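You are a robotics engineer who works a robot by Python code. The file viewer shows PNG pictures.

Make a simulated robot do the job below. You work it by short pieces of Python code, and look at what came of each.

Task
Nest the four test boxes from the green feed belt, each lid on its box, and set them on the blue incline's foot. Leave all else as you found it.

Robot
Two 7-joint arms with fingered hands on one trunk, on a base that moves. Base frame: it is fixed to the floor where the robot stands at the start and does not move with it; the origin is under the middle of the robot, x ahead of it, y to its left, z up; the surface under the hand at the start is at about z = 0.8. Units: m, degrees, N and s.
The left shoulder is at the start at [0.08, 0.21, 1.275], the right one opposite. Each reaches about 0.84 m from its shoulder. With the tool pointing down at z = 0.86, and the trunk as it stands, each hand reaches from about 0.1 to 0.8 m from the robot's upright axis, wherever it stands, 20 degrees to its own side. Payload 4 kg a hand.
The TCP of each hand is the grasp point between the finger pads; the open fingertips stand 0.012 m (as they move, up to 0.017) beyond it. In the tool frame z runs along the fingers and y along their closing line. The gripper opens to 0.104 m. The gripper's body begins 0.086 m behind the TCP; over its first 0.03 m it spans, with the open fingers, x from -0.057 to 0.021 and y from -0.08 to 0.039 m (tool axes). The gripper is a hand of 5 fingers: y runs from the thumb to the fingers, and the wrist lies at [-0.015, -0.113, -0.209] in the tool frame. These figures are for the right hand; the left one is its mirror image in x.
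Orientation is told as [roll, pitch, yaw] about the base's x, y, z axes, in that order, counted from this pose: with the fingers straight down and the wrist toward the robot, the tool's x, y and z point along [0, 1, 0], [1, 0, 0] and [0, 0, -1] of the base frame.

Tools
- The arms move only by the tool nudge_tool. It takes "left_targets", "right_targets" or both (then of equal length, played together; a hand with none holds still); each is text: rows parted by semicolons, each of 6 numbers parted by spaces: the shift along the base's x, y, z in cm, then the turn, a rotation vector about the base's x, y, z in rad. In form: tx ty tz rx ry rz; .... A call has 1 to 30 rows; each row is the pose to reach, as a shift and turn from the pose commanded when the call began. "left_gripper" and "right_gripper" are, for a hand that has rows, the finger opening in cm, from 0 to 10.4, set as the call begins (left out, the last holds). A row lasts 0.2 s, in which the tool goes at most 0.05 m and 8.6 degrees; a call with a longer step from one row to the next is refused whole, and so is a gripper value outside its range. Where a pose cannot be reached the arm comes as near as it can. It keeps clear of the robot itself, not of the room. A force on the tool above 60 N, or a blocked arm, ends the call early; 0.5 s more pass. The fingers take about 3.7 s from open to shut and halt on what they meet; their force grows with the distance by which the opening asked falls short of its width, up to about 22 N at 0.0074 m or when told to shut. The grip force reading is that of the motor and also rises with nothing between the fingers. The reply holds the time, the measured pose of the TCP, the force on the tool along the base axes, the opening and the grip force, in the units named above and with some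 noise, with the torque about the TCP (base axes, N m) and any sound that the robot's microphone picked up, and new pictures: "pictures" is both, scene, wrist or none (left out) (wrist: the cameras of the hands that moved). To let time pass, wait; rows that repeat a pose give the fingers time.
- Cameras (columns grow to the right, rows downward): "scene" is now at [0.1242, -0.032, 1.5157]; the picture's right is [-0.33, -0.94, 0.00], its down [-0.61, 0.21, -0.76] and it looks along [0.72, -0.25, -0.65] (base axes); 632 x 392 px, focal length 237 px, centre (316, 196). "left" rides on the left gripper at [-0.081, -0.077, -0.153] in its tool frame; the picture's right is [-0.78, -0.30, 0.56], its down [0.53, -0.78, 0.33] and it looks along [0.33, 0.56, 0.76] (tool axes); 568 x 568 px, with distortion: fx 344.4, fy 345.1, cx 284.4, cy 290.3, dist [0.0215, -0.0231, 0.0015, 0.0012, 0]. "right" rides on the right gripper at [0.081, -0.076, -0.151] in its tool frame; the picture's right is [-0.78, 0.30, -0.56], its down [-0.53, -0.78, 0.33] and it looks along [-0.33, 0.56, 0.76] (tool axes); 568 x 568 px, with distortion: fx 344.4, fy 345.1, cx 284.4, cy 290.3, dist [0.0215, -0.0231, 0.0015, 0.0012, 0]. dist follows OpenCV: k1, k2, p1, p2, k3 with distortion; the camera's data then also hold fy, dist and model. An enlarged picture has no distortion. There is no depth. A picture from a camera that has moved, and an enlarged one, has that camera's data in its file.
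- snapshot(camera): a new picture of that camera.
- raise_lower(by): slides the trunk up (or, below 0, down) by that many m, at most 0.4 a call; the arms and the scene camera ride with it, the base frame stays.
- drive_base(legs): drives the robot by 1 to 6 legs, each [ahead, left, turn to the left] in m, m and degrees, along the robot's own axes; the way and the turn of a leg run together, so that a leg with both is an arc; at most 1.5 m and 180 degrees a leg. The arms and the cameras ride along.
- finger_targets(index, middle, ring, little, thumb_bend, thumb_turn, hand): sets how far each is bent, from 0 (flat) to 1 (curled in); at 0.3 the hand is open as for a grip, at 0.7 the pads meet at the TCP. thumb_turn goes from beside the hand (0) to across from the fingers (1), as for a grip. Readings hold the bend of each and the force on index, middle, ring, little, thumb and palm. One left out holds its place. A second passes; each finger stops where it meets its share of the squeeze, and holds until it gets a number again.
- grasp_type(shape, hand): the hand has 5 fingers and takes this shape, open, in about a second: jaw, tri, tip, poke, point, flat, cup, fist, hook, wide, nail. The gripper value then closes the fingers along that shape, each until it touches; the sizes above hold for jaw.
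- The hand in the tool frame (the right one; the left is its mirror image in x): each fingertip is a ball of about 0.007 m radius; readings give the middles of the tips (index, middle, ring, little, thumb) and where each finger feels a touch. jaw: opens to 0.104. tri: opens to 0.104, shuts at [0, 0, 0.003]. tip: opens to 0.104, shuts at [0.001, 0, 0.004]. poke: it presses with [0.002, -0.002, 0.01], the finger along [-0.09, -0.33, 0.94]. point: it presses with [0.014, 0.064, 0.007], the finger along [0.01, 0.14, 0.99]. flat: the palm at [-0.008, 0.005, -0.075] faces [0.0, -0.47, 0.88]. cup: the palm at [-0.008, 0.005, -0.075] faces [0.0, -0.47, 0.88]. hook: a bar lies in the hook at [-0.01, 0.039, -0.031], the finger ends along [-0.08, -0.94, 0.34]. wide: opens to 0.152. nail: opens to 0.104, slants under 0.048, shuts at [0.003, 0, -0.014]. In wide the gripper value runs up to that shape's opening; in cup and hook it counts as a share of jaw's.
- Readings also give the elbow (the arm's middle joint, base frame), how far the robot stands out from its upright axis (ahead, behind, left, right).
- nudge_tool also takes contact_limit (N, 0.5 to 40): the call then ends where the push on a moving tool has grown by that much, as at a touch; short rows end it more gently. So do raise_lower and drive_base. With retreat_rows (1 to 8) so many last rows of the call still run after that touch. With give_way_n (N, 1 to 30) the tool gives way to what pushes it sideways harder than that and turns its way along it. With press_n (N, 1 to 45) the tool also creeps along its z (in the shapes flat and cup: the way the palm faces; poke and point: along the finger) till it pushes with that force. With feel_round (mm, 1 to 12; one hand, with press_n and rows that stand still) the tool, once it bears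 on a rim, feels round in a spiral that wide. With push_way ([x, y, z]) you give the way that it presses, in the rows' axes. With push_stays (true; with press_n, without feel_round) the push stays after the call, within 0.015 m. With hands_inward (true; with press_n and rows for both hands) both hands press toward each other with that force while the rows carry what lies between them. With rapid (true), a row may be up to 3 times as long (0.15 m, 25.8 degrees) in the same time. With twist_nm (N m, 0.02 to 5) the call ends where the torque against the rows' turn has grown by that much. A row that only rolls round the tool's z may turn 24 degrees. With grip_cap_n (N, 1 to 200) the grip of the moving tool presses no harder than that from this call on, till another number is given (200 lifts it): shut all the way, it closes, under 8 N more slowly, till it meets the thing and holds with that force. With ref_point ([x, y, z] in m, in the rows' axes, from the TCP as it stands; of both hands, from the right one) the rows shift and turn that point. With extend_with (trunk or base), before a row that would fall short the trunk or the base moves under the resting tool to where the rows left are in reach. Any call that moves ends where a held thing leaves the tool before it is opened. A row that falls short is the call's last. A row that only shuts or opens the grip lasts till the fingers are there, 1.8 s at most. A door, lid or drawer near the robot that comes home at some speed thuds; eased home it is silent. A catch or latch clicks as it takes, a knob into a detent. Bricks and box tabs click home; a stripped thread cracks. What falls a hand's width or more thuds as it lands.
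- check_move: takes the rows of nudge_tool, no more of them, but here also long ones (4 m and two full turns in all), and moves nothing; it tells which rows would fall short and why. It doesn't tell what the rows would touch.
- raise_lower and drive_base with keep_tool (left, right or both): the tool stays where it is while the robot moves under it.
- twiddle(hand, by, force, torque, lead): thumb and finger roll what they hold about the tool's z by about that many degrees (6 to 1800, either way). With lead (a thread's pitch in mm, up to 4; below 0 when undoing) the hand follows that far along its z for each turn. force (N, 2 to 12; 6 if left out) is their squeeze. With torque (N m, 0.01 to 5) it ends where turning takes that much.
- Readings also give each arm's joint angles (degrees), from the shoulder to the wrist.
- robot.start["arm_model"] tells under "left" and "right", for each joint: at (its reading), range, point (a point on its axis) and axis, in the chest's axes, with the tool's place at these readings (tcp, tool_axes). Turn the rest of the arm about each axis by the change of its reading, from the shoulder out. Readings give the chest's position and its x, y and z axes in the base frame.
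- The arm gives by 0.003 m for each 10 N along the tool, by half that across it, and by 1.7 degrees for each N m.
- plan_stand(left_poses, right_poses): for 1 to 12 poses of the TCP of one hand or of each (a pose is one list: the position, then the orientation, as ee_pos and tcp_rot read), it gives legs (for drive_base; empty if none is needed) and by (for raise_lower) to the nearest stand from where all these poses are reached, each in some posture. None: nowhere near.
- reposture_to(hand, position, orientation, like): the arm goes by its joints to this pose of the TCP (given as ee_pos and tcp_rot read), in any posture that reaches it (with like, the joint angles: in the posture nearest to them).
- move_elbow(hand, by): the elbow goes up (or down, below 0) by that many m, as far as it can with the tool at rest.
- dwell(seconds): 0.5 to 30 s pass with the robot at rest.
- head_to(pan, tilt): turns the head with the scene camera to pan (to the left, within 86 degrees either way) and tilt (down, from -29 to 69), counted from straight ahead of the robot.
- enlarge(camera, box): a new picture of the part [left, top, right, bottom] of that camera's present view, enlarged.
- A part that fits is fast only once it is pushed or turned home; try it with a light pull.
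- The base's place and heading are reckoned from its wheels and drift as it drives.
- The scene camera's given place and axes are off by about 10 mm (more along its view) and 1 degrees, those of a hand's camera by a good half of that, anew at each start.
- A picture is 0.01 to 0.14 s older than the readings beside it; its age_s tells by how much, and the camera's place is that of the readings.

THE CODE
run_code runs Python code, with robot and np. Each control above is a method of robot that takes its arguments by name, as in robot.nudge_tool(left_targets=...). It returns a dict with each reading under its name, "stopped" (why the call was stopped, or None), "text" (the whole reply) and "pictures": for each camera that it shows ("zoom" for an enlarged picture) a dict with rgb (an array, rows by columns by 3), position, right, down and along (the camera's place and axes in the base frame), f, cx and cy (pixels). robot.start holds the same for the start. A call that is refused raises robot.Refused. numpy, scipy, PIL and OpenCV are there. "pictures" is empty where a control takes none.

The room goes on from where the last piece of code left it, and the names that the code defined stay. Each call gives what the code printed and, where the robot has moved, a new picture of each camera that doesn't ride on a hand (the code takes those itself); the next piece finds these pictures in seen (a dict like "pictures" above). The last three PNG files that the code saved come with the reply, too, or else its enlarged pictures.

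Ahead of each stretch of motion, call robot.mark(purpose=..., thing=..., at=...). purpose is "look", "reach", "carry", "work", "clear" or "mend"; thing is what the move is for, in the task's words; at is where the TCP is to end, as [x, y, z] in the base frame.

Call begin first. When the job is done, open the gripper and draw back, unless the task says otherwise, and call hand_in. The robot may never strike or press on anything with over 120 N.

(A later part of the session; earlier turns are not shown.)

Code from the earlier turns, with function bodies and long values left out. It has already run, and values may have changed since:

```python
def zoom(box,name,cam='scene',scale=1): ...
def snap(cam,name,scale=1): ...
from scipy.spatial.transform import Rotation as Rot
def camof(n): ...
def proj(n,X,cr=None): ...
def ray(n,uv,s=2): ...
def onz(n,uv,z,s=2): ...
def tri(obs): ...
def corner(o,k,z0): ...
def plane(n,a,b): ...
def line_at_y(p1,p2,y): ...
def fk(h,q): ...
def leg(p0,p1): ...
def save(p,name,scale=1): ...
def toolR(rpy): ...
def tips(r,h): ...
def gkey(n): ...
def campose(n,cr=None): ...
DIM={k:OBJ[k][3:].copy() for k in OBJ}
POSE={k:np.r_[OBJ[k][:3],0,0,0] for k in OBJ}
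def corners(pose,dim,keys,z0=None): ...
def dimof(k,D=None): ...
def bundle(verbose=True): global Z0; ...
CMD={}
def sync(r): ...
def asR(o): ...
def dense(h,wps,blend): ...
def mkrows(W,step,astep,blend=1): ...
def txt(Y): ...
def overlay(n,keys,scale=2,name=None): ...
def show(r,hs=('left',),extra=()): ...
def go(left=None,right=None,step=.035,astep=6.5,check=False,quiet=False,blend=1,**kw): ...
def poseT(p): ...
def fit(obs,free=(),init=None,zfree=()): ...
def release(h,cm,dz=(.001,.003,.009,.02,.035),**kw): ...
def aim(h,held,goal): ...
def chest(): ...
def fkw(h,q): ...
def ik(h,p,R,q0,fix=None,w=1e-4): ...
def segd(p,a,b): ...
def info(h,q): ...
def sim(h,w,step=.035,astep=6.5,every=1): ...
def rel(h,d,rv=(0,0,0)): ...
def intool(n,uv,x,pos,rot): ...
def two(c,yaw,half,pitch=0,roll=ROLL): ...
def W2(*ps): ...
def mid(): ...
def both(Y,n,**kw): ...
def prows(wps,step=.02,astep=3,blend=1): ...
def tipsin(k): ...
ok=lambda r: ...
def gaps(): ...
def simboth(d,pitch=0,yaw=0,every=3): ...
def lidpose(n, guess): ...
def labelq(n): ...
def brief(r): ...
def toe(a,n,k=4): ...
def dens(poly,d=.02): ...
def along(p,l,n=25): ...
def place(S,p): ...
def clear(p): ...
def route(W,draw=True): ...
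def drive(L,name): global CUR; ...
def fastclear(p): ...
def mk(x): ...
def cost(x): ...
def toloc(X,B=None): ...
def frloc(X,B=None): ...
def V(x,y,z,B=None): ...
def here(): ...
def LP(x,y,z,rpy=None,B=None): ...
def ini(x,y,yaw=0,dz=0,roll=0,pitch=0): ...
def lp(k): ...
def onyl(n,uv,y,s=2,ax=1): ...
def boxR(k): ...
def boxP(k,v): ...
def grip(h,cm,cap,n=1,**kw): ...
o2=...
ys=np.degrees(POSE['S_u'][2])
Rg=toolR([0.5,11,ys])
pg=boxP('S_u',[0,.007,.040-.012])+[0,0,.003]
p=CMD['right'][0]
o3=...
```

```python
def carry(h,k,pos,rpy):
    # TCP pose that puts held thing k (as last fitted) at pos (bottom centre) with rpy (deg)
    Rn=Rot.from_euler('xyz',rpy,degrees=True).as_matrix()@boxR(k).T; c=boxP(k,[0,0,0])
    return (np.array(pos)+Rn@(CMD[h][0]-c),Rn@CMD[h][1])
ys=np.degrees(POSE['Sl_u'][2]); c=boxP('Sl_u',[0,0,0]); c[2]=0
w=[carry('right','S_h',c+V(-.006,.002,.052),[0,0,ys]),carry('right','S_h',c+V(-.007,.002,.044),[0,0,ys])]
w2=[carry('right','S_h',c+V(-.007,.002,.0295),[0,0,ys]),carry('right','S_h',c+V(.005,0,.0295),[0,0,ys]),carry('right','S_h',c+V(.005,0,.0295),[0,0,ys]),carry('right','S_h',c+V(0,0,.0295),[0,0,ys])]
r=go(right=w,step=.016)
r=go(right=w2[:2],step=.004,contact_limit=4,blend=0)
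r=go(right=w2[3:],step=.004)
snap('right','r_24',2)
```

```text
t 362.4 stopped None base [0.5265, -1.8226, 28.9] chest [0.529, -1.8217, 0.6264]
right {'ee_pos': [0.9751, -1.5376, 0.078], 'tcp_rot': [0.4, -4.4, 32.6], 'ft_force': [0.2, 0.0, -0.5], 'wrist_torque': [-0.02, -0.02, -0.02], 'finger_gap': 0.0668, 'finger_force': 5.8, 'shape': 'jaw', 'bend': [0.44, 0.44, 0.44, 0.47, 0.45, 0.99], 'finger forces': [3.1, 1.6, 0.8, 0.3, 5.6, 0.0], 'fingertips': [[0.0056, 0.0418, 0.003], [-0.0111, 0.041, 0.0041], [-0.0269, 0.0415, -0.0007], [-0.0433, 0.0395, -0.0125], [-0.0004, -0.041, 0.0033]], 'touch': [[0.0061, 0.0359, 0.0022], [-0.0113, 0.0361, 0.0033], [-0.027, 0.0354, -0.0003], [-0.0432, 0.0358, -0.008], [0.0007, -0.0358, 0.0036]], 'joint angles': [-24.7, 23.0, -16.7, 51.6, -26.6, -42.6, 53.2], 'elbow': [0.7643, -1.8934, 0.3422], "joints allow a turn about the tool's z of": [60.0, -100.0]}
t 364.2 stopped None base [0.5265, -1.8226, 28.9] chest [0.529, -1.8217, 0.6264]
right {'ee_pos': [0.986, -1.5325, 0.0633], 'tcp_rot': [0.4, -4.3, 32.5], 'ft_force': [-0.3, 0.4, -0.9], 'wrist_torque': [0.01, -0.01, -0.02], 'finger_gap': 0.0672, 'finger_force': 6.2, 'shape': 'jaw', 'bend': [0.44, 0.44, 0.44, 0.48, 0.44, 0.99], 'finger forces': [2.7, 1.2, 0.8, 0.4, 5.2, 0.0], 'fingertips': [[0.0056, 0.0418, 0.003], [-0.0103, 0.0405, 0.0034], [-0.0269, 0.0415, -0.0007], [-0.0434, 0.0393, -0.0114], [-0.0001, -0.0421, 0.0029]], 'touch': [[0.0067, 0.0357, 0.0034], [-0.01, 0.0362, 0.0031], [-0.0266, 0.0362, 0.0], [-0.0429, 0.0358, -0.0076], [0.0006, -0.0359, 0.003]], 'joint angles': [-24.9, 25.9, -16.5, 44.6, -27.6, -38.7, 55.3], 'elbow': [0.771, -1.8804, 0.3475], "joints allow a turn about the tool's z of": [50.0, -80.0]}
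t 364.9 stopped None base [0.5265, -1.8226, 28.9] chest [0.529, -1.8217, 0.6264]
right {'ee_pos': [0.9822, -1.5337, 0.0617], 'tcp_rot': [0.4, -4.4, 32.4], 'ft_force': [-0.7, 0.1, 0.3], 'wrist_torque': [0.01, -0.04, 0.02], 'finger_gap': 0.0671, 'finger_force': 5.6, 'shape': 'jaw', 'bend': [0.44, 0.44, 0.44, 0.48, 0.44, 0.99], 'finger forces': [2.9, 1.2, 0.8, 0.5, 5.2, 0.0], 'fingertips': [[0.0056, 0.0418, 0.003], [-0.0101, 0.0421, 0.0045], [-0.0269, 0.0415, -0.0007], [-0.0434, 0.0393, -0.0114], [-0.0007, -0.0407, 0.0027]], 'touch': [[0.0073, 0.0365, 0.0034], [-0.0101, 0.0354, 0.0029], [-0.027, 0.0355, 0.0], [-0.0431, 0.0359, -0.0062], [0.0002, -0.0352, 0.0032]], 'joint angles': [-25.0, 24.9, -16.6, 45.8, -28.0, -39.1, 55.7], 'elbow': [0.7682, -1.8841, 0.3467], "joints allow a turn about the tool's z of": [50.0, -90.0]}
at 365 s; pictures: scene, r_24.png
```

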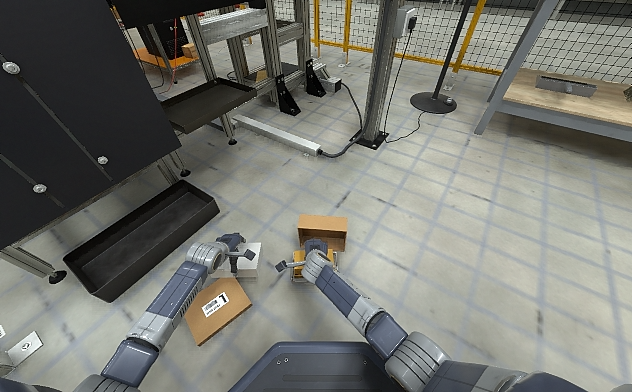

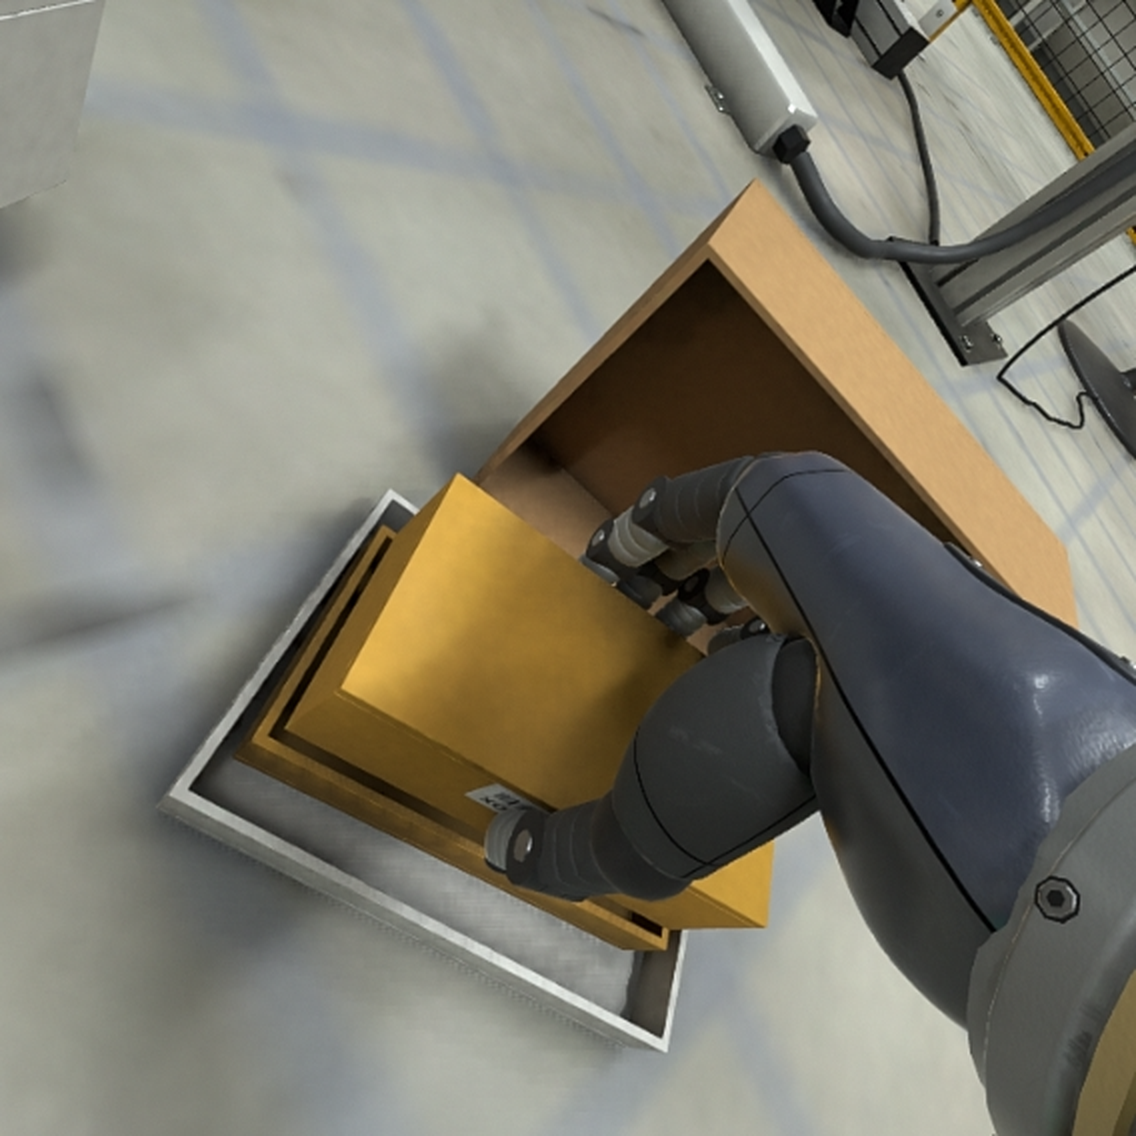

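```python
o4={'Sl_u':{'r_24':{'tFL':(383,525),'tNL':(249,740),'tNR':(667,950),'bNL':(234,757),'bNR':(628,949)}},
 'Ml_u':{'r_24':{'tFL':(390,489),'tNL':(169,795),'tNR':(669,1053),'bNL':(157,807)}},
 'S_h':{'r_24':{'tFL':(458,473),'tNL':(341,688),'tNR':(767,926),'bNL':(285,728),'bNR':(668,929)}}}
POSE['Sl_u'][3:]=[.003,0,0]
fit(o4,free=('S_h',))
for k in o4: lp(k)
```

```text
[('Sl_u', 'r_24', 3.3), ('Ml_u', 'r_24', 1.8), ('S_h', 'r_24', 1.2)]
Sl_u [ 0.9851 -1.5408  0.0031] rpy [-0.02  0.   32.18] sd [0.0009 0.0009 0.0002] [0.06 0.06 0.17]
Ml_u [ 0.983  -1.5459 -0.0001] rpy [-0.    0.01 29.46] sd [0.0008 0.0009 0.0002] [0.06 0.06 0.16]
S_h [ 0.9859 -1.5409  0.0293] rpy [ 0.88 -0.06 32.35] sd [0.0009 0.0008 0.0006] [0.32 0.41 0.21]
Sl_u local [0.5377 0.0251 0.0031] roll,pitch,yaw [-0.02  0.    3.28]
Ml_u local [ 0.5334  0.0216 -0.0001] roll,pitch,yaw [-0.    0.01  0.56]
S_h local [0.5383 0.0246 0.0293] roll,pitch,yaw [ 0.88 -0.06  3.45]
at 365 s; pictures: none, as the robot has not moved
```

```python
ys=np.degrees(POSE['Sl_u'][2]); c=boxP('Sl_u',[0,0,0]); c[2]=0
r=go(right=[carry('right','S_h',c+[0,0,.026],[.4,0,ys]),carry('right','S_h',c+[0,0,.008],[.4,0,ys])],step=.003,contact_limit=3)
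snap('right','r_25',2)
```

```text
t 367.4 stopped None base [0.5265, -1.8226, 28.9] chest [0.529, -1.8217, 0.6264]
right {'ee_pos': [0.9797, -1.5351, 0.0407], 'tcp_rot': [-0.2, -4.2, 32.6], 'ft_force': [0.0, -0.8, -0.4], 'wrist_torque': [-0.03, 0.01, 0.03], 'finger_gap': 0.0671, 'finger_force': 6.2, 'shape': 'jaw', 'bend': [0.44, 0.44, 0.44, 0.48, 0.45, 0.99], 'finger forces': [3.1, 1.3, 0.6, 0.2, 5.0, 0.0], 'fingertips': [[0.0056, 0.0418, 0.003], [-0.011, 0.0415, 0.0036], [-0.0269, 0.0415, -0.0007], [-0.0421, 0.0382, -0.0127], [0.0014, -0.0409, 0.0039]], 'touch': [[0.0061, 0.0361, 0.0026], [-0.0116, 0.0361, 0.0033], [-0.027, 0.0356, 0.0003], None, [-0.0001, -0.0357, 0.0029]], 'joint angles': [-26.2, 26.6, -16.8, 39.6, -31.2, -36.1, 60.5], 'elbow': [0.7698, -1.8767, 0.3484], "joints allow a turn about the tool's z of": [40.0, -20.0]}
at 367 s; pictures: scene, r_25.png
```

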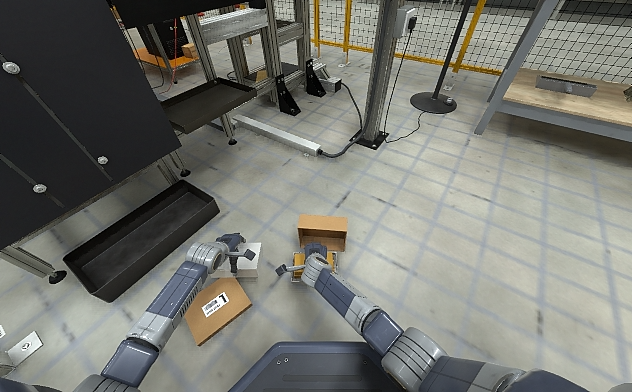

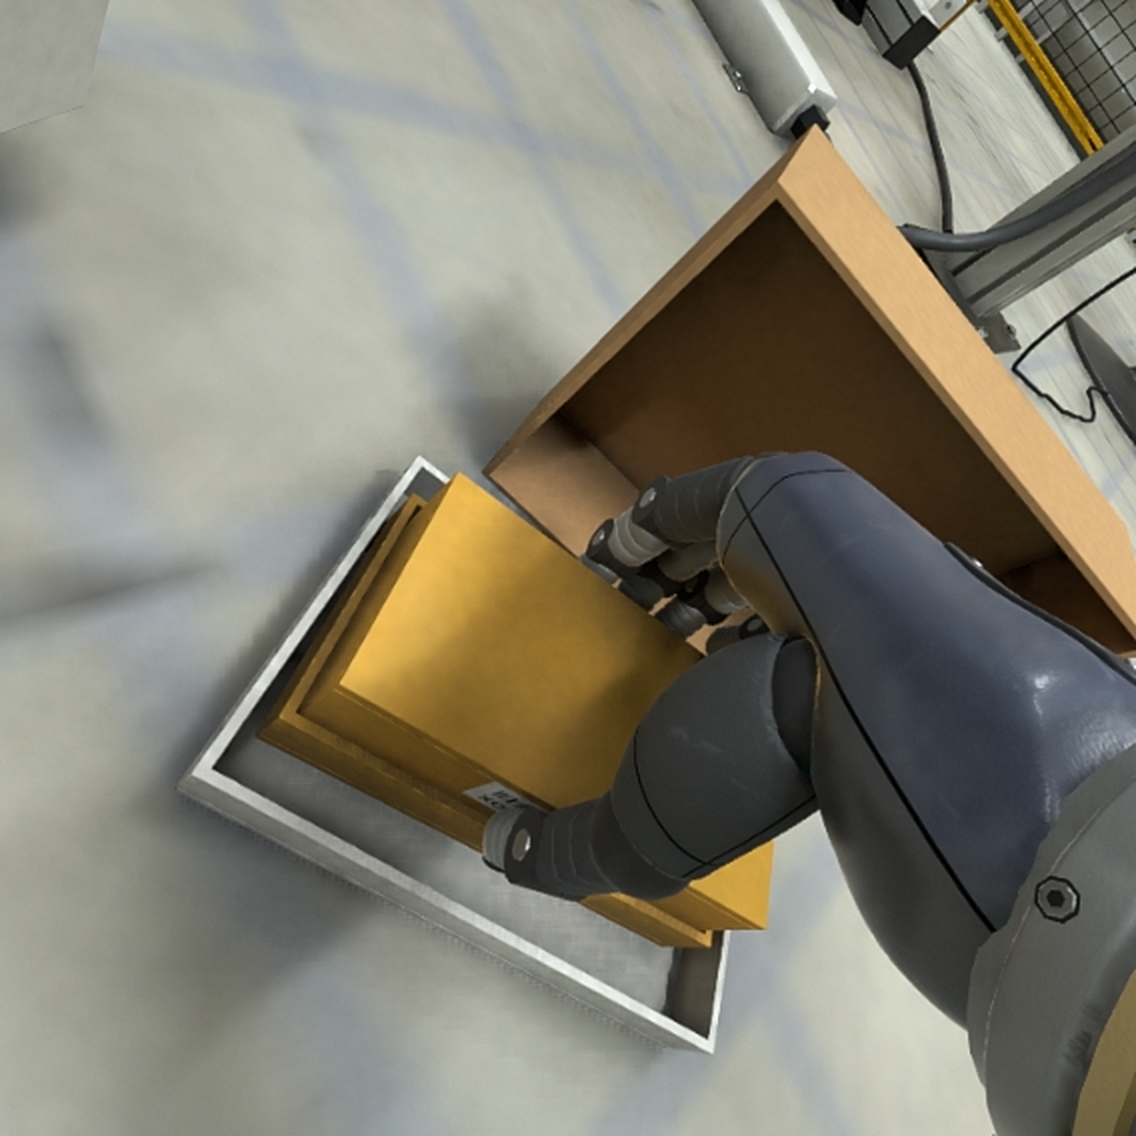

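```python
r=go(right=[rel('right',V(-.002,-.0043,-.001),(0,0,-3.4))],step=.002,astep=1)
snap('right','r_26',2)
```

```text
t 369.0 stopped None base [0.5265, -1.8226, 28.9] chest [0.529, -1.8217, 0.6264]
right {'ee_pos': [0.9807, -1.5392, 0.0394], 'tcp_rot': [-0.4, -4.7, 29.0], 'ft_force': [-0.3, 0.3, 0.1], 'wrist_torque': [-0.03, -0.02, 0.02], 'finger_gap': 0.0672, 'finger_force': 6.1, 'shape': 'jaw', 'bend': [0.44, 0.43, 0.44, 0.48, 0.45, 0.99], 'finger forces': [2.8, 1.3, 1.0, 0.4, 5.2, 0.0], 'fingertips': [[0.0054, 0.0407, 0.0042], [-0.011, 0.0415, 0.0036], [-0.0269, 0.0415, -0.0007], [-0.0421, 0.0382, -0.0127], [-0.0012, -0.041, 0.0031]], 'touch': [[0.0056, 0.0363, 0.0027], [-0.0115, 0.036, 0.0026], [-0.0277, 0.0362, 0.0], [-0.0415, 0.0361, -0.008], [0.0004, -0.0358, 0.0042]], 'joint angles': [-27.2, 26.6, -16.4, 38.9, -34.4, -38.0, 66.2], 'elbow': [0.7674, -1.8764, 0.3523], "joints allow a turn about the tool's z of": [40.0, -30.0]}
at 369 s; pictures: scene, r_26.png
```

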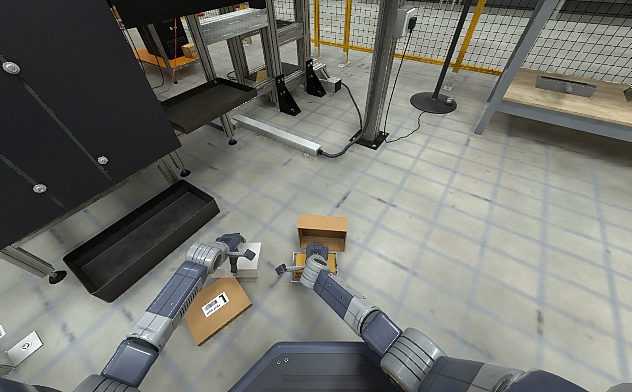

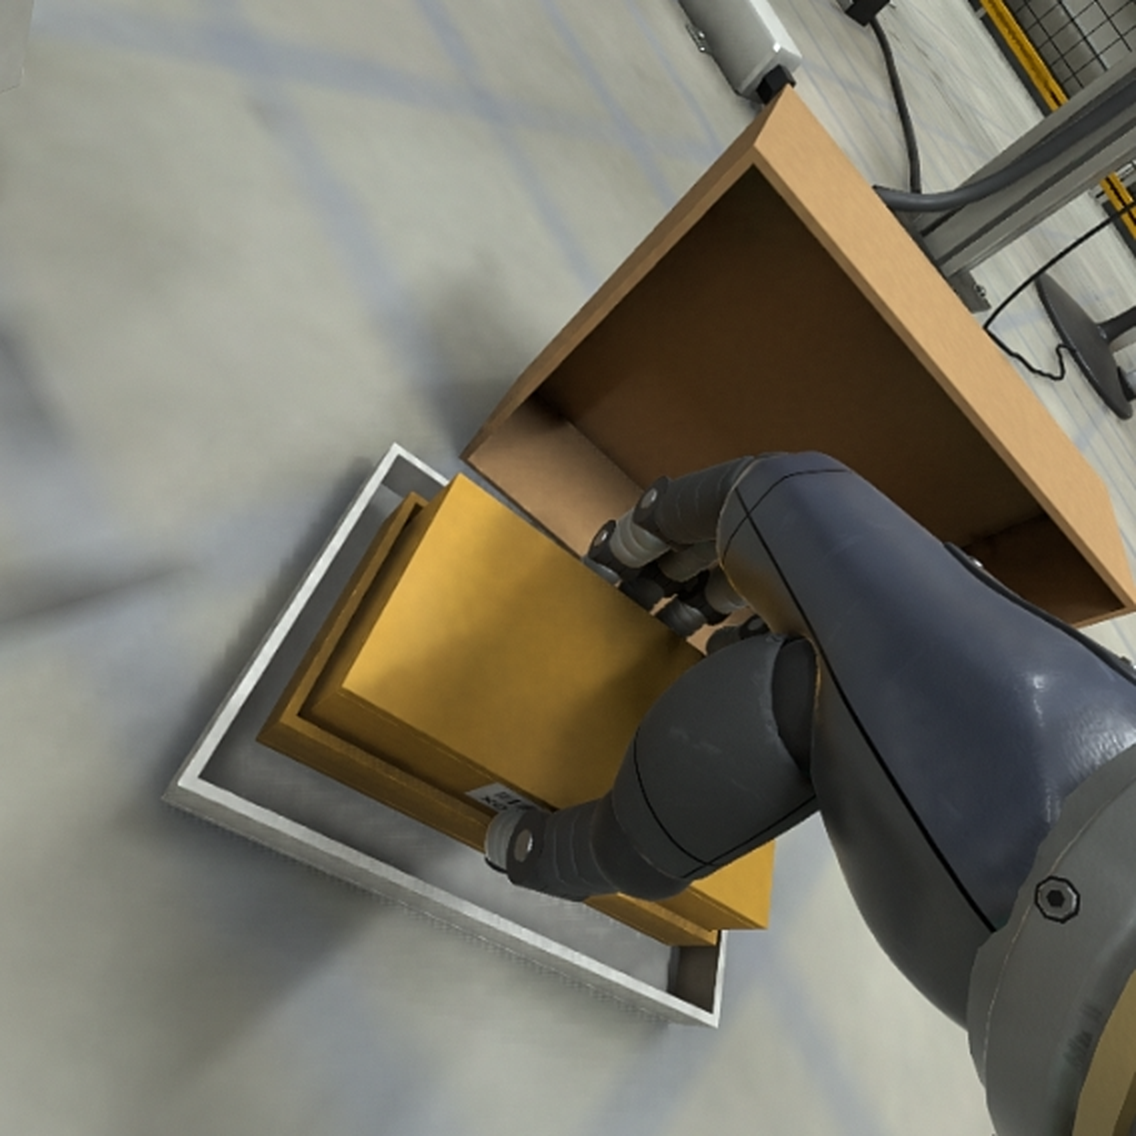

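```python
o5={'Sl_u':{'r_26':{'tFL':(410,491),'tNL':(278,717),'tNR':(716,945),'bNL':(256,740),'bNR':(668,945)}},
 'Ml_u':{'r_26':{'tFL':(393,442),'tNL':(176,783),'tNR':(719,1028),'bNL':(162,798)}}}
fit(o5); a=lp('Sl_u'); b=lp('Ml_u')
if abs(a[1]-b[1])<.0016 and abs(POSE['Sl_u'][2]-POSE['Ml_u'][2])<.02:
    robot.mark(purpose='mend',thing='medium test box',at=(boxP('Ml_u',[0,0,.05])).tolist())
    r=release('right',9.2,dz=(0,0,.001,.004,.012,.028))
    snap('right','r_27',1); snap('left','l_27',2)
```

```text
[('Sl_u', 'r_26', 1.9), ('Ml_u', 'r_26', 2.0)]
Sl_u [ 0.9866 -1.5454  0.0031] rpy [-0.04  0.01 29.21] sd [0.0008 0.0008 0.0002] [0.06 0.06 0.17]
Ml_u [ 0.9841 -1.5451 -0.0001] rpy [-0.02  0.02 29.41] sd [0.0008 0.0008 0.0002] [0.06 0.06 0.16]
Sl_u local [0.5368 0.0204 0.0031] roll,pitch,yaw [-0.04  0.01  0.31]
Ml_u local [ 0.5347  0.0218 -0.0001] roll,pitch,yaw [-0.02  0.02  0.51]
t 371.5 stopped None base [0.5265, -1.8226, 28.9] chest [0.529, -1.8217, 0.6264]
right {'ee_pos': [0.9794, -1.5402, 0.0654], 'tcp_rot': [-0.5, -4.5, 28.9], 'ft_force': [0.7, 0.7, -0.9], 'wrist_torque': [-0.02, 0.02, -0.02], 'finger_gap': 0.0905, 'finger_force': 0.0, 'shape': 'jaw', 'bend': [0.35, 0.35, 0.35, 0.35, 0.35, 0.98], 'finger forces': [0.0, 0.0, 0.0, 0.0, 0.1, 0.0], 'fingertips': [[0.0057, 0.0526, 0.0033], [-0.0126, 0.0536, 0.0043], [-0.0269, 0.0532, -0.0004], [-0.0428, 0.0534, -0.0171], [-0.0003, -0.0544, 0.0036]], 'joint angles': [-26.3, 24.3, -16.0, 47.7, -30.8, -43.2, 60.1], 'elbow': [0.7615, -1.8831, 0.348], "joints allow a turn about the tool's z of": [50.0, -100.0]}
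at 371 s; pictures: scene, r_27.png, l_27.png
```

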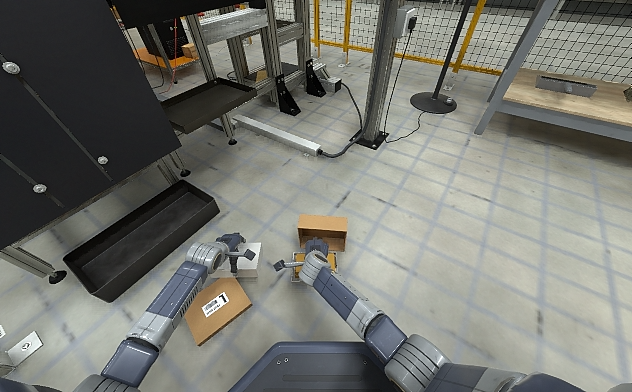

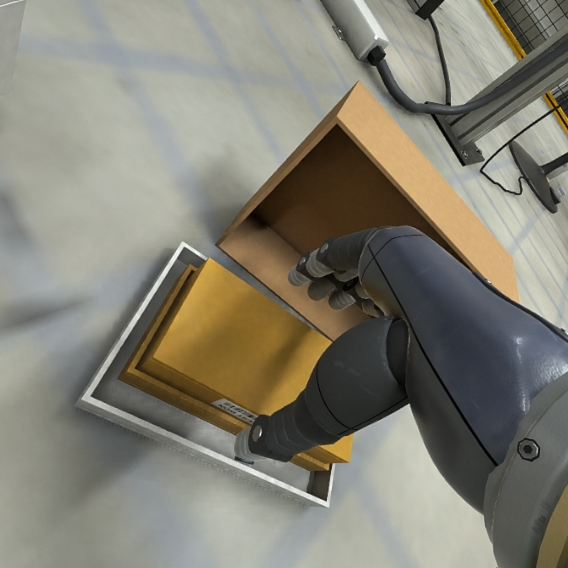

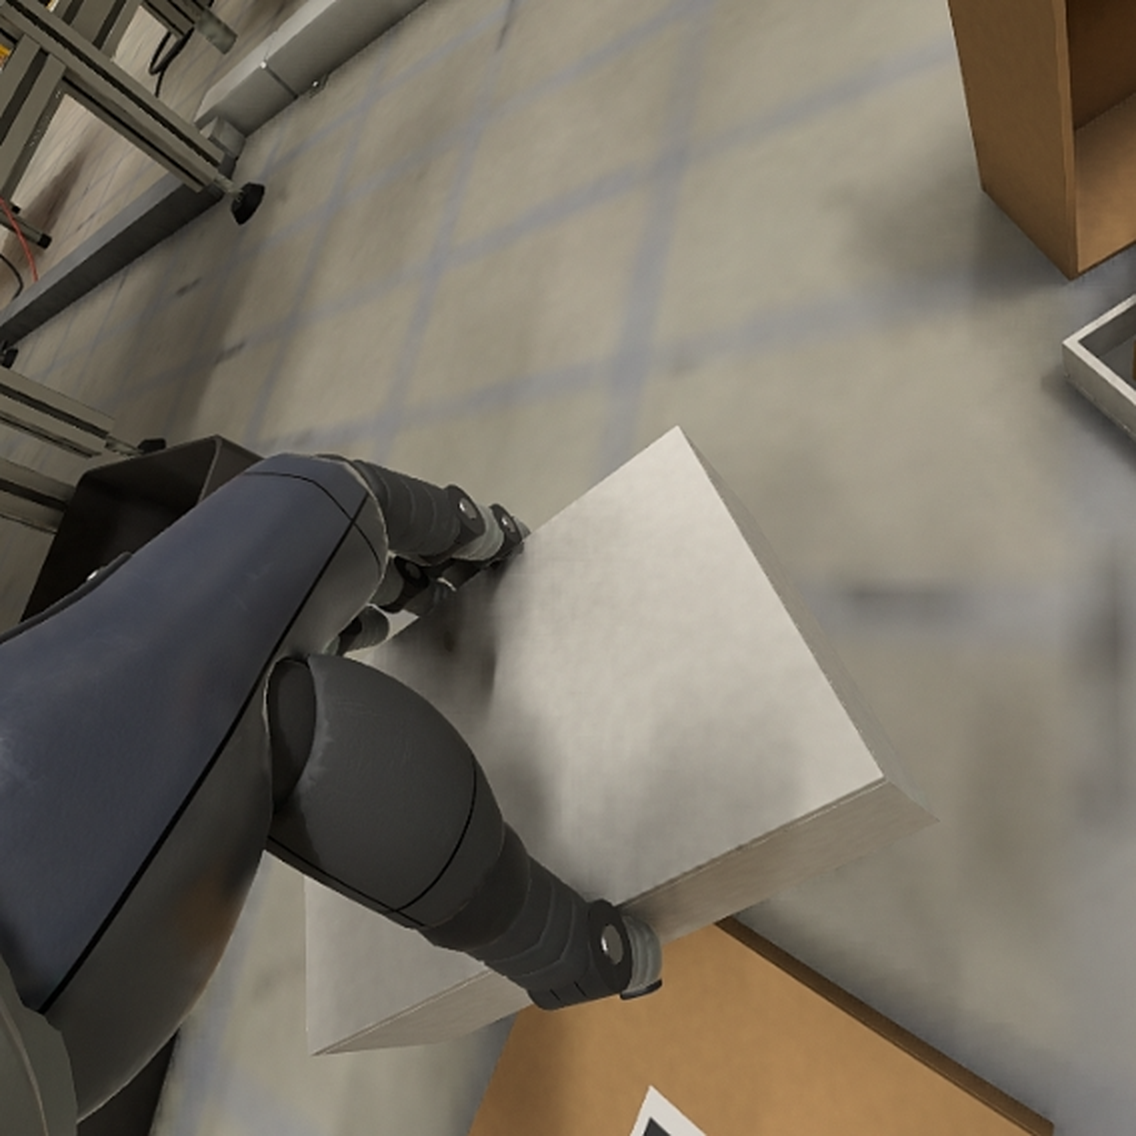

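```python
fit({'M_h':{'l_27':{'tFR':(678,426),'tNR':(885,777),'tNL':(309,1056),'bNR':(939,819)}}},free=('M_h',),init={'M_h':ini(.522,.29,1,.064,2,6)}); lp('M_h')
ym=np.degrees(POSE['Ml_u'][2]); cm=boxP('Ml_u',[0,0,0]); cm[2]=0
wl=[rel('left',[0,0,0]),carry('left','M_h',cm+V(-.005,.24,.062),[1,2,ym]),carry('left','M_h',cm+V(0,.18,.06),[0,0,ym])]
hover=carry('left','M_h',cm+V(0,-.001,.056),[0,0,ym])
r=go(right=[LP(.525,0,.085,[3,-3,0]),LP(.51,-.10,.10,[22,0,0]),LP(.50,-.18,.10,[42,0,0])],left=wl,step=.03)
snap('right','r_28',2); zoom([272,232,362,294],'z28',scale=2)
```

```text
[('M_h', 'l_27', 2.1)]
M_h [ 0.8431 -1.3134  0.0647] rpy [ 2.1   4.94 30.29] sd [0.0008 0.0008 0.0008] [0.28 0.33 0.16]
M_h local [0.5233 0.2928 0.0647] roll,pitch,yaw [2.1  4.94 1.39]
t 374.0 stopped None base [0.5265, -1.8226, 28.9] chest [0.5265, -1.8222, 0.6265]
left {'ee_pos': [0.9037, -1.3946, 0.1042], 'tcp_rot': [-0.3, -5.6, 29.1], 'ft_force': [0.8, -0.3, 0.7], 'wrist_torque': [0.05, 0.01, 0.01], 'finger_gap': 0.1078, 'finger_force': 9.9, 'shape': 'wide', 'bend': [0.29, 0.32, 0.32, 0.37, 0.38, 0.97], 'finger forces': [4.0, 2.9, 2.0, 0.1, 9.7, 0.0], 'fingertips': [[-0.0065, 0.0599, 0.0016], [0.0106, 0.0561, 0.0046], [0.0271, 0.0571, 0.001], [0.0426, 0.0516, -0.016], [0.0013, -0.0612, -0.0001]], 'touch': [[-0.0064, 0.0522, -0.0049], [0.0116, 0.0514, 0.0037], [0.0268, 0.0523, -0.002], None, [-0.0001, -0.0551, -0.0052]], 'joint angles': [56.3, 21.1, -79.5, 73.3, 1.7, -38.6, 29.3], 'elbow': [0.4854, -1.4941, 0.3427], "joints allow a turn about the tool's z of": [30.0, -130.0]}
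right {'ee_pos': [1.0529, -1.7362, 0.0989], 'tcp_rot': [42.1, -0.2, 28.6], 'ft_force': [0.6, 0.3, -0.1], 'wrist_torque': [0.01, 0.01, -0.01], 'finger_gap': 0.0905, 'finger_force': 0.0, 'shape': 'jaw', 'bend': [0.35, 0.35, 0.35, 0.35, 0.35, 0.98], 'finger forces': [0.0, 0.0, 0.0, 0.0, 0.1, 0.1], 'fingertips': [[0.0057, 0.0526, 0.0033], [-0.0126, 0.0536, 0.0043], [-0.0269, 0.0532, -0.0004], [-0.0428, 0.0534, -0.0171], [-0.0003, -0.0544, 0.0036]], 'joint angles': [18.2, 11.6, 3.7, 58.6, 58.3, -56.8, -35.5], 'elbow': [0.7385, -1.9602, 0.3283], "joints allow a turn about the tool's z of": [140.0, -50.0]}
at 374 s; pictures: scene, r_28.png, z28.png
```

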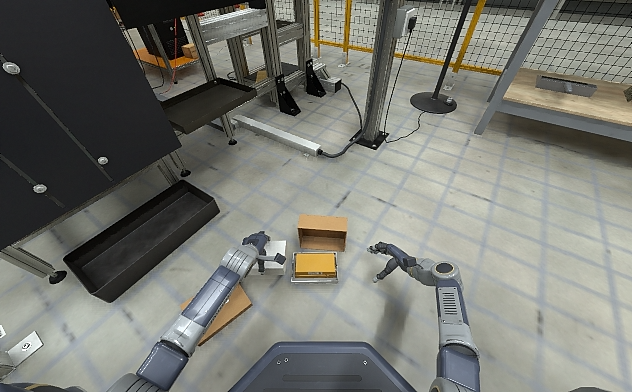

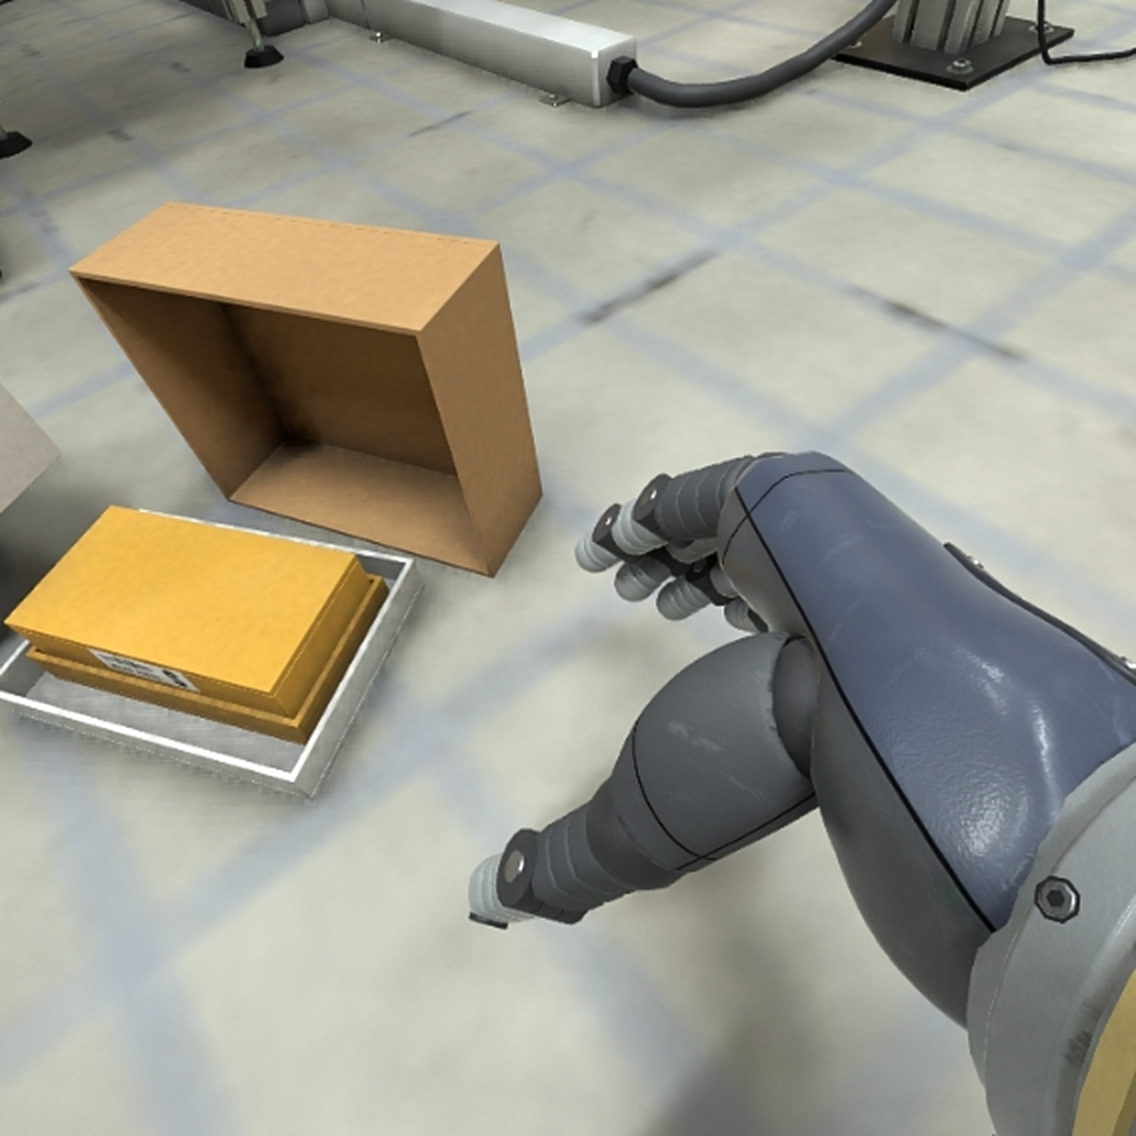

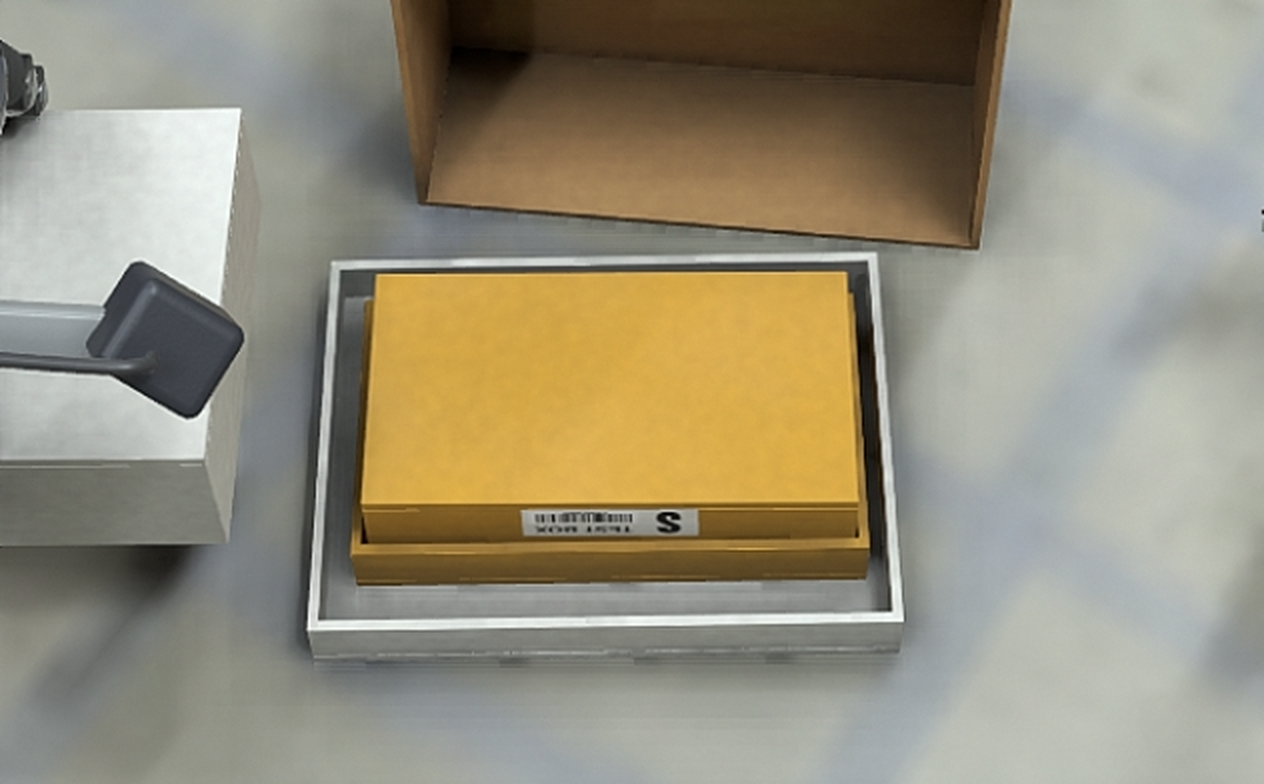

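```python
o6={'S_u':{'z28':{'tFL':(376,274),'tFR':(846,271),'tNL':(361,503),'tNR':(859,501)},'r_28':{'tFL':(111,505),'tFR':(356,555),'tNL':(4,623),'tNR':(270,696)}},
 'Sl_u':{'z28':{'tNL':(351,550),'tNR':(870,544),'bNL':(356,585),'bNR':(867,579),'tFR':(854,294)},'r_28':{'tFR':(382,577),'tNR':(297,728),'bNR':(306,745),'tNL':(25,656)}},
 'Ml_u':{'z28':{'tFL':(331,260),'tFR':(877,253),'tNR':(905,620),'tNL':(307,630)},'r_28':{'tFR':(414,559),'tNR':(294,782),'bNR':(311,801)}}}
fit(o6,free=('S_u','Sl_u'),init={'S_u':np.r_[POSE['Sl_u'][:3],.006,0,0]})
for k in o6: lp(k)
mid_=(hover[0]+V(0,.02,.003),hover[1])
r=go(left=[mid_,hover],step=.022)
r=go(left=[rel('left',[0,0,-.025])],step=.005,contact_limit=3)
snap('left','l_29',2); zoom([0,200,230,430],'r_29z',cam='right',scale=2)
```

```text
[('S_u', 'z28', 1.2), ('S_u', 'r_28', 2.3), ('Sl_u', 'z28', 1.3), ('Sl_u', 'r_28', 8.5), ('Ml_u', 'z28', 2.7), ('Ml_u', 'r_28', 2.1)]
S_u [ 0.9852 -1.5471  0.0065] rpy [ 0.46  0.01 28.87] sd [0.0009 0.001  0.0006] [0.29 0.44 0.17]
Sl_u [ 0.9849 -1.5469  0.003 ] rpy [-0.41  1.32 29.06] sd [0.0009 0.001  0.0007] [0.4  0.55 0.21]
Ml_u [ 0.9824 -1.5463 -0.0001] rpy [-0.01  0.03 29.43] sd [0.0009 0.0009 0.0002] [0.06 0.06 0.13]
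S_u local [0.5347 0.0195 0.0065] roll,pitch,yaw [ 0.46  0.01 -0.03]
Sl_u local [0.5346 0.0198 0.003 ] roll,pitch,yaw [-0.41  1.32  0.16]
Ml_u local [ 0.5326  0.0215 -0.0001] roll,pitch,yaw [-0.01  0.03  0.53]
t 376.7 stopped None base [0.5265, -1.8226, 28.9] chest [0.5267, -1.8224, 0.6266]
left {'ee_pos': [0.9891, -1.5532, 0.0996], 'tcp_rot': [-0.2, -5.6, 29.1], 'ft_force': [-1.2, -0.3, 0.6], 'wrist_torque': [0.01, -0.03, -0.06], 'finger_gap': 0.1062, 'finger_force': 9.2, 'shape': 'wide', 'bend': [0.29, 0.32, 0.32, 0.37, 0.38, 0.97], 'finger forces': [4.9, 3.1, 1.7, 0.0, 10.1, 0.1], 'fingertips': [[-0.0065, 0.0599, 0.0016], [0.0108, 0.0569, 0.0039], [0.0271, 0.0571, 0.001], [0.0426, 0.0516, -0.016], [-0.0006, -0.0612, 0.0003]], 'touch': [[-0.0068, 0.0517, -0.0057], [0.011, 0.0509, 0.0041], [0.0288, 0.0516, -0.0017], None, [-0.0016, -0.0539, -0.009]], 'joint angles': [10.1, 27.9, -67.4, 61.9, -13.5, -50.8, 67.2], 'elbow': [0.5877, -1.5026, 0.3544], "joints allow a turn about the tool's z of": [50.0, -80.0]}
t 378.4 stopped None base [0.5265, -1.8226, 28.9] chest [0.5267, -1.8224, 0.6266]
left {'ee_pos': [0.9914, -1.5528, 0.0742], 'tcp_rot': [-0.3, -5.6, 29.0], 'ft_force': [0.1, -0.5, -0.3], 'wrist_torque': [-0.02, 0.02, 0.0], 'finger_gap': 0.1062, 'finger_force': 8.9, 'shape': 'wide', 'bend': [0.29, 0.32, 0.32, 0.37, 0.38, 0.97], 'finger forces': [4.9, 3.0, 1.8, 0.0, 10.1, 0.1], 'fingertips': [[-0.0065, 0.0599, 0.0016], [0.0108, 0.0569, 0.0039], [0.0271, 0.0571, 0.001], [0.0426, 0.0516, -0.016], [-0.0006, -0.0612, 0.0003]], 'touch': [[-0.0072, 0.0517, -0.0053], [0.0103, 0.0508, 0.0046], [0.0276, 0.052, -0.0021], None, [-0.0009, -0.0548, -0.009]], 'joint angles': [6.9, 28.3, -66.6, 55.5, -15.3, -46.5, 71.1], 'elbow': [0.5953, -1.5059, 0.3572], "joints allow a turn about the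 tool's z of": [40.0, -70.0]}
at 378 s; pictures: scene, l_29.png, r_29z.png
```

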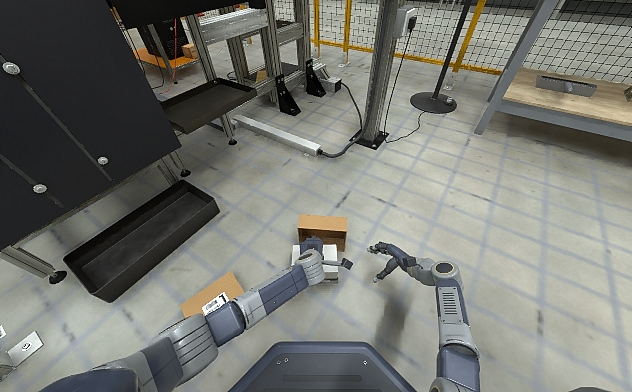

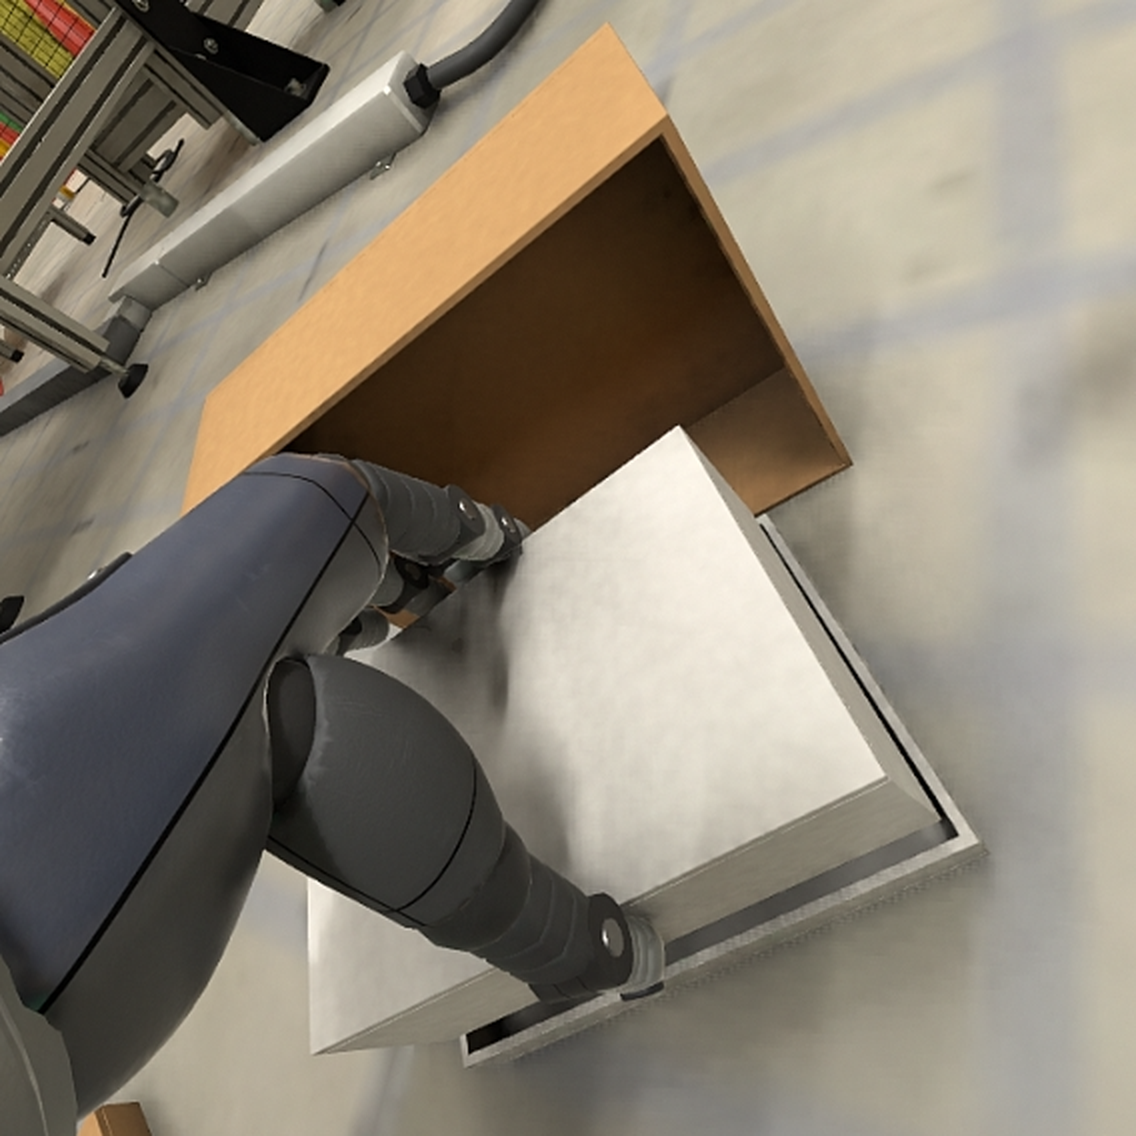

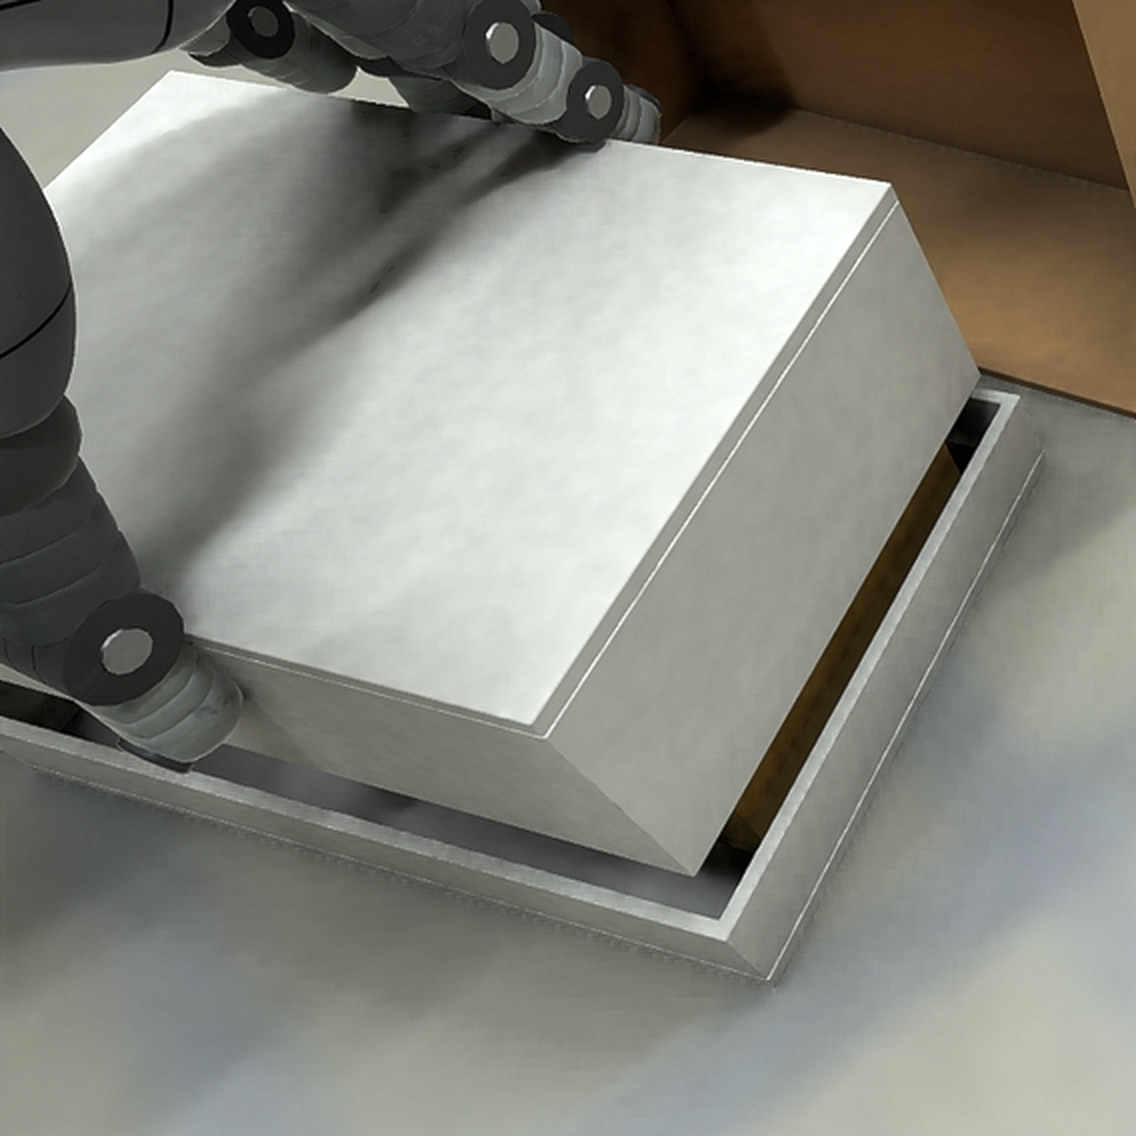

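```python
o7={'Ml_u':{'l_29':{'tFR':(766,515),'tNR':(979,841),'tNL':(466,1067),'bNR':(991,853)},'r_29z':{'tFR':(1021,396),'tNR':(728,940),'bNR':(776,989),'bFR':(1046,459)}},
 'M_h':{'l_29':{'tFR':(679,425),'tNR':(886,776),'tNL':(312,1055),'bNR':(941,819)},'r_29z':{'tFL':(171,70),'tFR':(890,183),'tNR':(532,724),'bNR':(694,877),'bFR':(981,376)}}}
fit(o7,free=('M_h',),init={'M_h':np.r_[POSE['Ml_u'][:3],.03,0,0]})
for k in o7: lp(k)
```

```text
[('Ml_u', 'l_29', 2.1), ('Ml_u', 'r_29z', 2.0), ('M_h', 'l_29', 1.8), ('M_h', 'r_29z', 4.4)]
Ml_u [ 0.9828 -1.5462 -0.0003] rpy [ 0.01  0.06 29.59] sd [0.0007 0.0008 0.0002] [0.06 0.06 0.12]
M_h [ 0.9839 -1.5459  0.0314] rpy [-0.24  0.29 29.34] sd [0.0007 0.0008 0.0004] [0.13 0.19 0.1 ]
Ml_u local [ 0.5331  0.0214 -0.0003] roll,pitch,yaw [0.01 0.06 0.69]
M_h local [0.5342 0.0212 0.0314] roll,pitch,yaw [-0.24  0.29  0.44]
at 378 s; pictures: none, as the robot has not moved
```

```python
ym=np.degrees(POSE['Ml_u'][2]); cm=boxP('Ml_u',[0,0,0]); cm[2]=0
r=go(left=[carry('left','M_h',cm+V(0,-.0004,.026),[0,0,ym]),carry('left','M_h',cm+V(0,-.0004,.003),[0,0,ym])],step=.003,contact_limit=3)
snap('left','l_30',1); zoom([0,200,230,430],'r_30z',cam='right',scale=2)
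```

```text
t 381.3 stopped None base [0.5265, -1.8226, 28.9] chest [0.5266, -1.8224, 0.6266]
left {'ee_pos': [0.991, -1.5543, 0.0451], 'tcp_rot': [-0.3, -5.8, 29.7], 'ft_force': [-0.9, -0.4, 2.3], 'wrist_torque': [-0.07, 0.07, 0.02], 'finger_gap': 0.1072, 'finger_force': 9.1, 'shape': 'wide', 'bend': [0.29, 0.32, 0.32, 0.37, 0.38, 0.97], 'finger forces': [4.1, 3.1, 2.2, 0.0, 10.4, 0.0], 'fingertips': [[-0.0065, 0.0599, 0.0016], [0.011, 0.0555, 0.0035], [0.0271, 0.0571, 0.001], [0.0426, 0.0516, -0.016], [0.0015, -0.0611, -0.0002]], 'touch': [[-0.0058, 0.0523, -0.0039], [0.011, 0.0512, 0.0032], [0.0271, 0.0516, -0.0019], None, [-0.0006, -0.0551, -0.0058]], 'joint angles': [2.3, 28.7, -65.4, 47.9, -18.5, -42.3, 77.6], 'elbow': [0.6043, -1.5144, 0.3571], "joints allow a turn about the tool's z of": [40.0, -60.0]}
at 381 s; pictures: scene, l_30.png, r_30z.png
```

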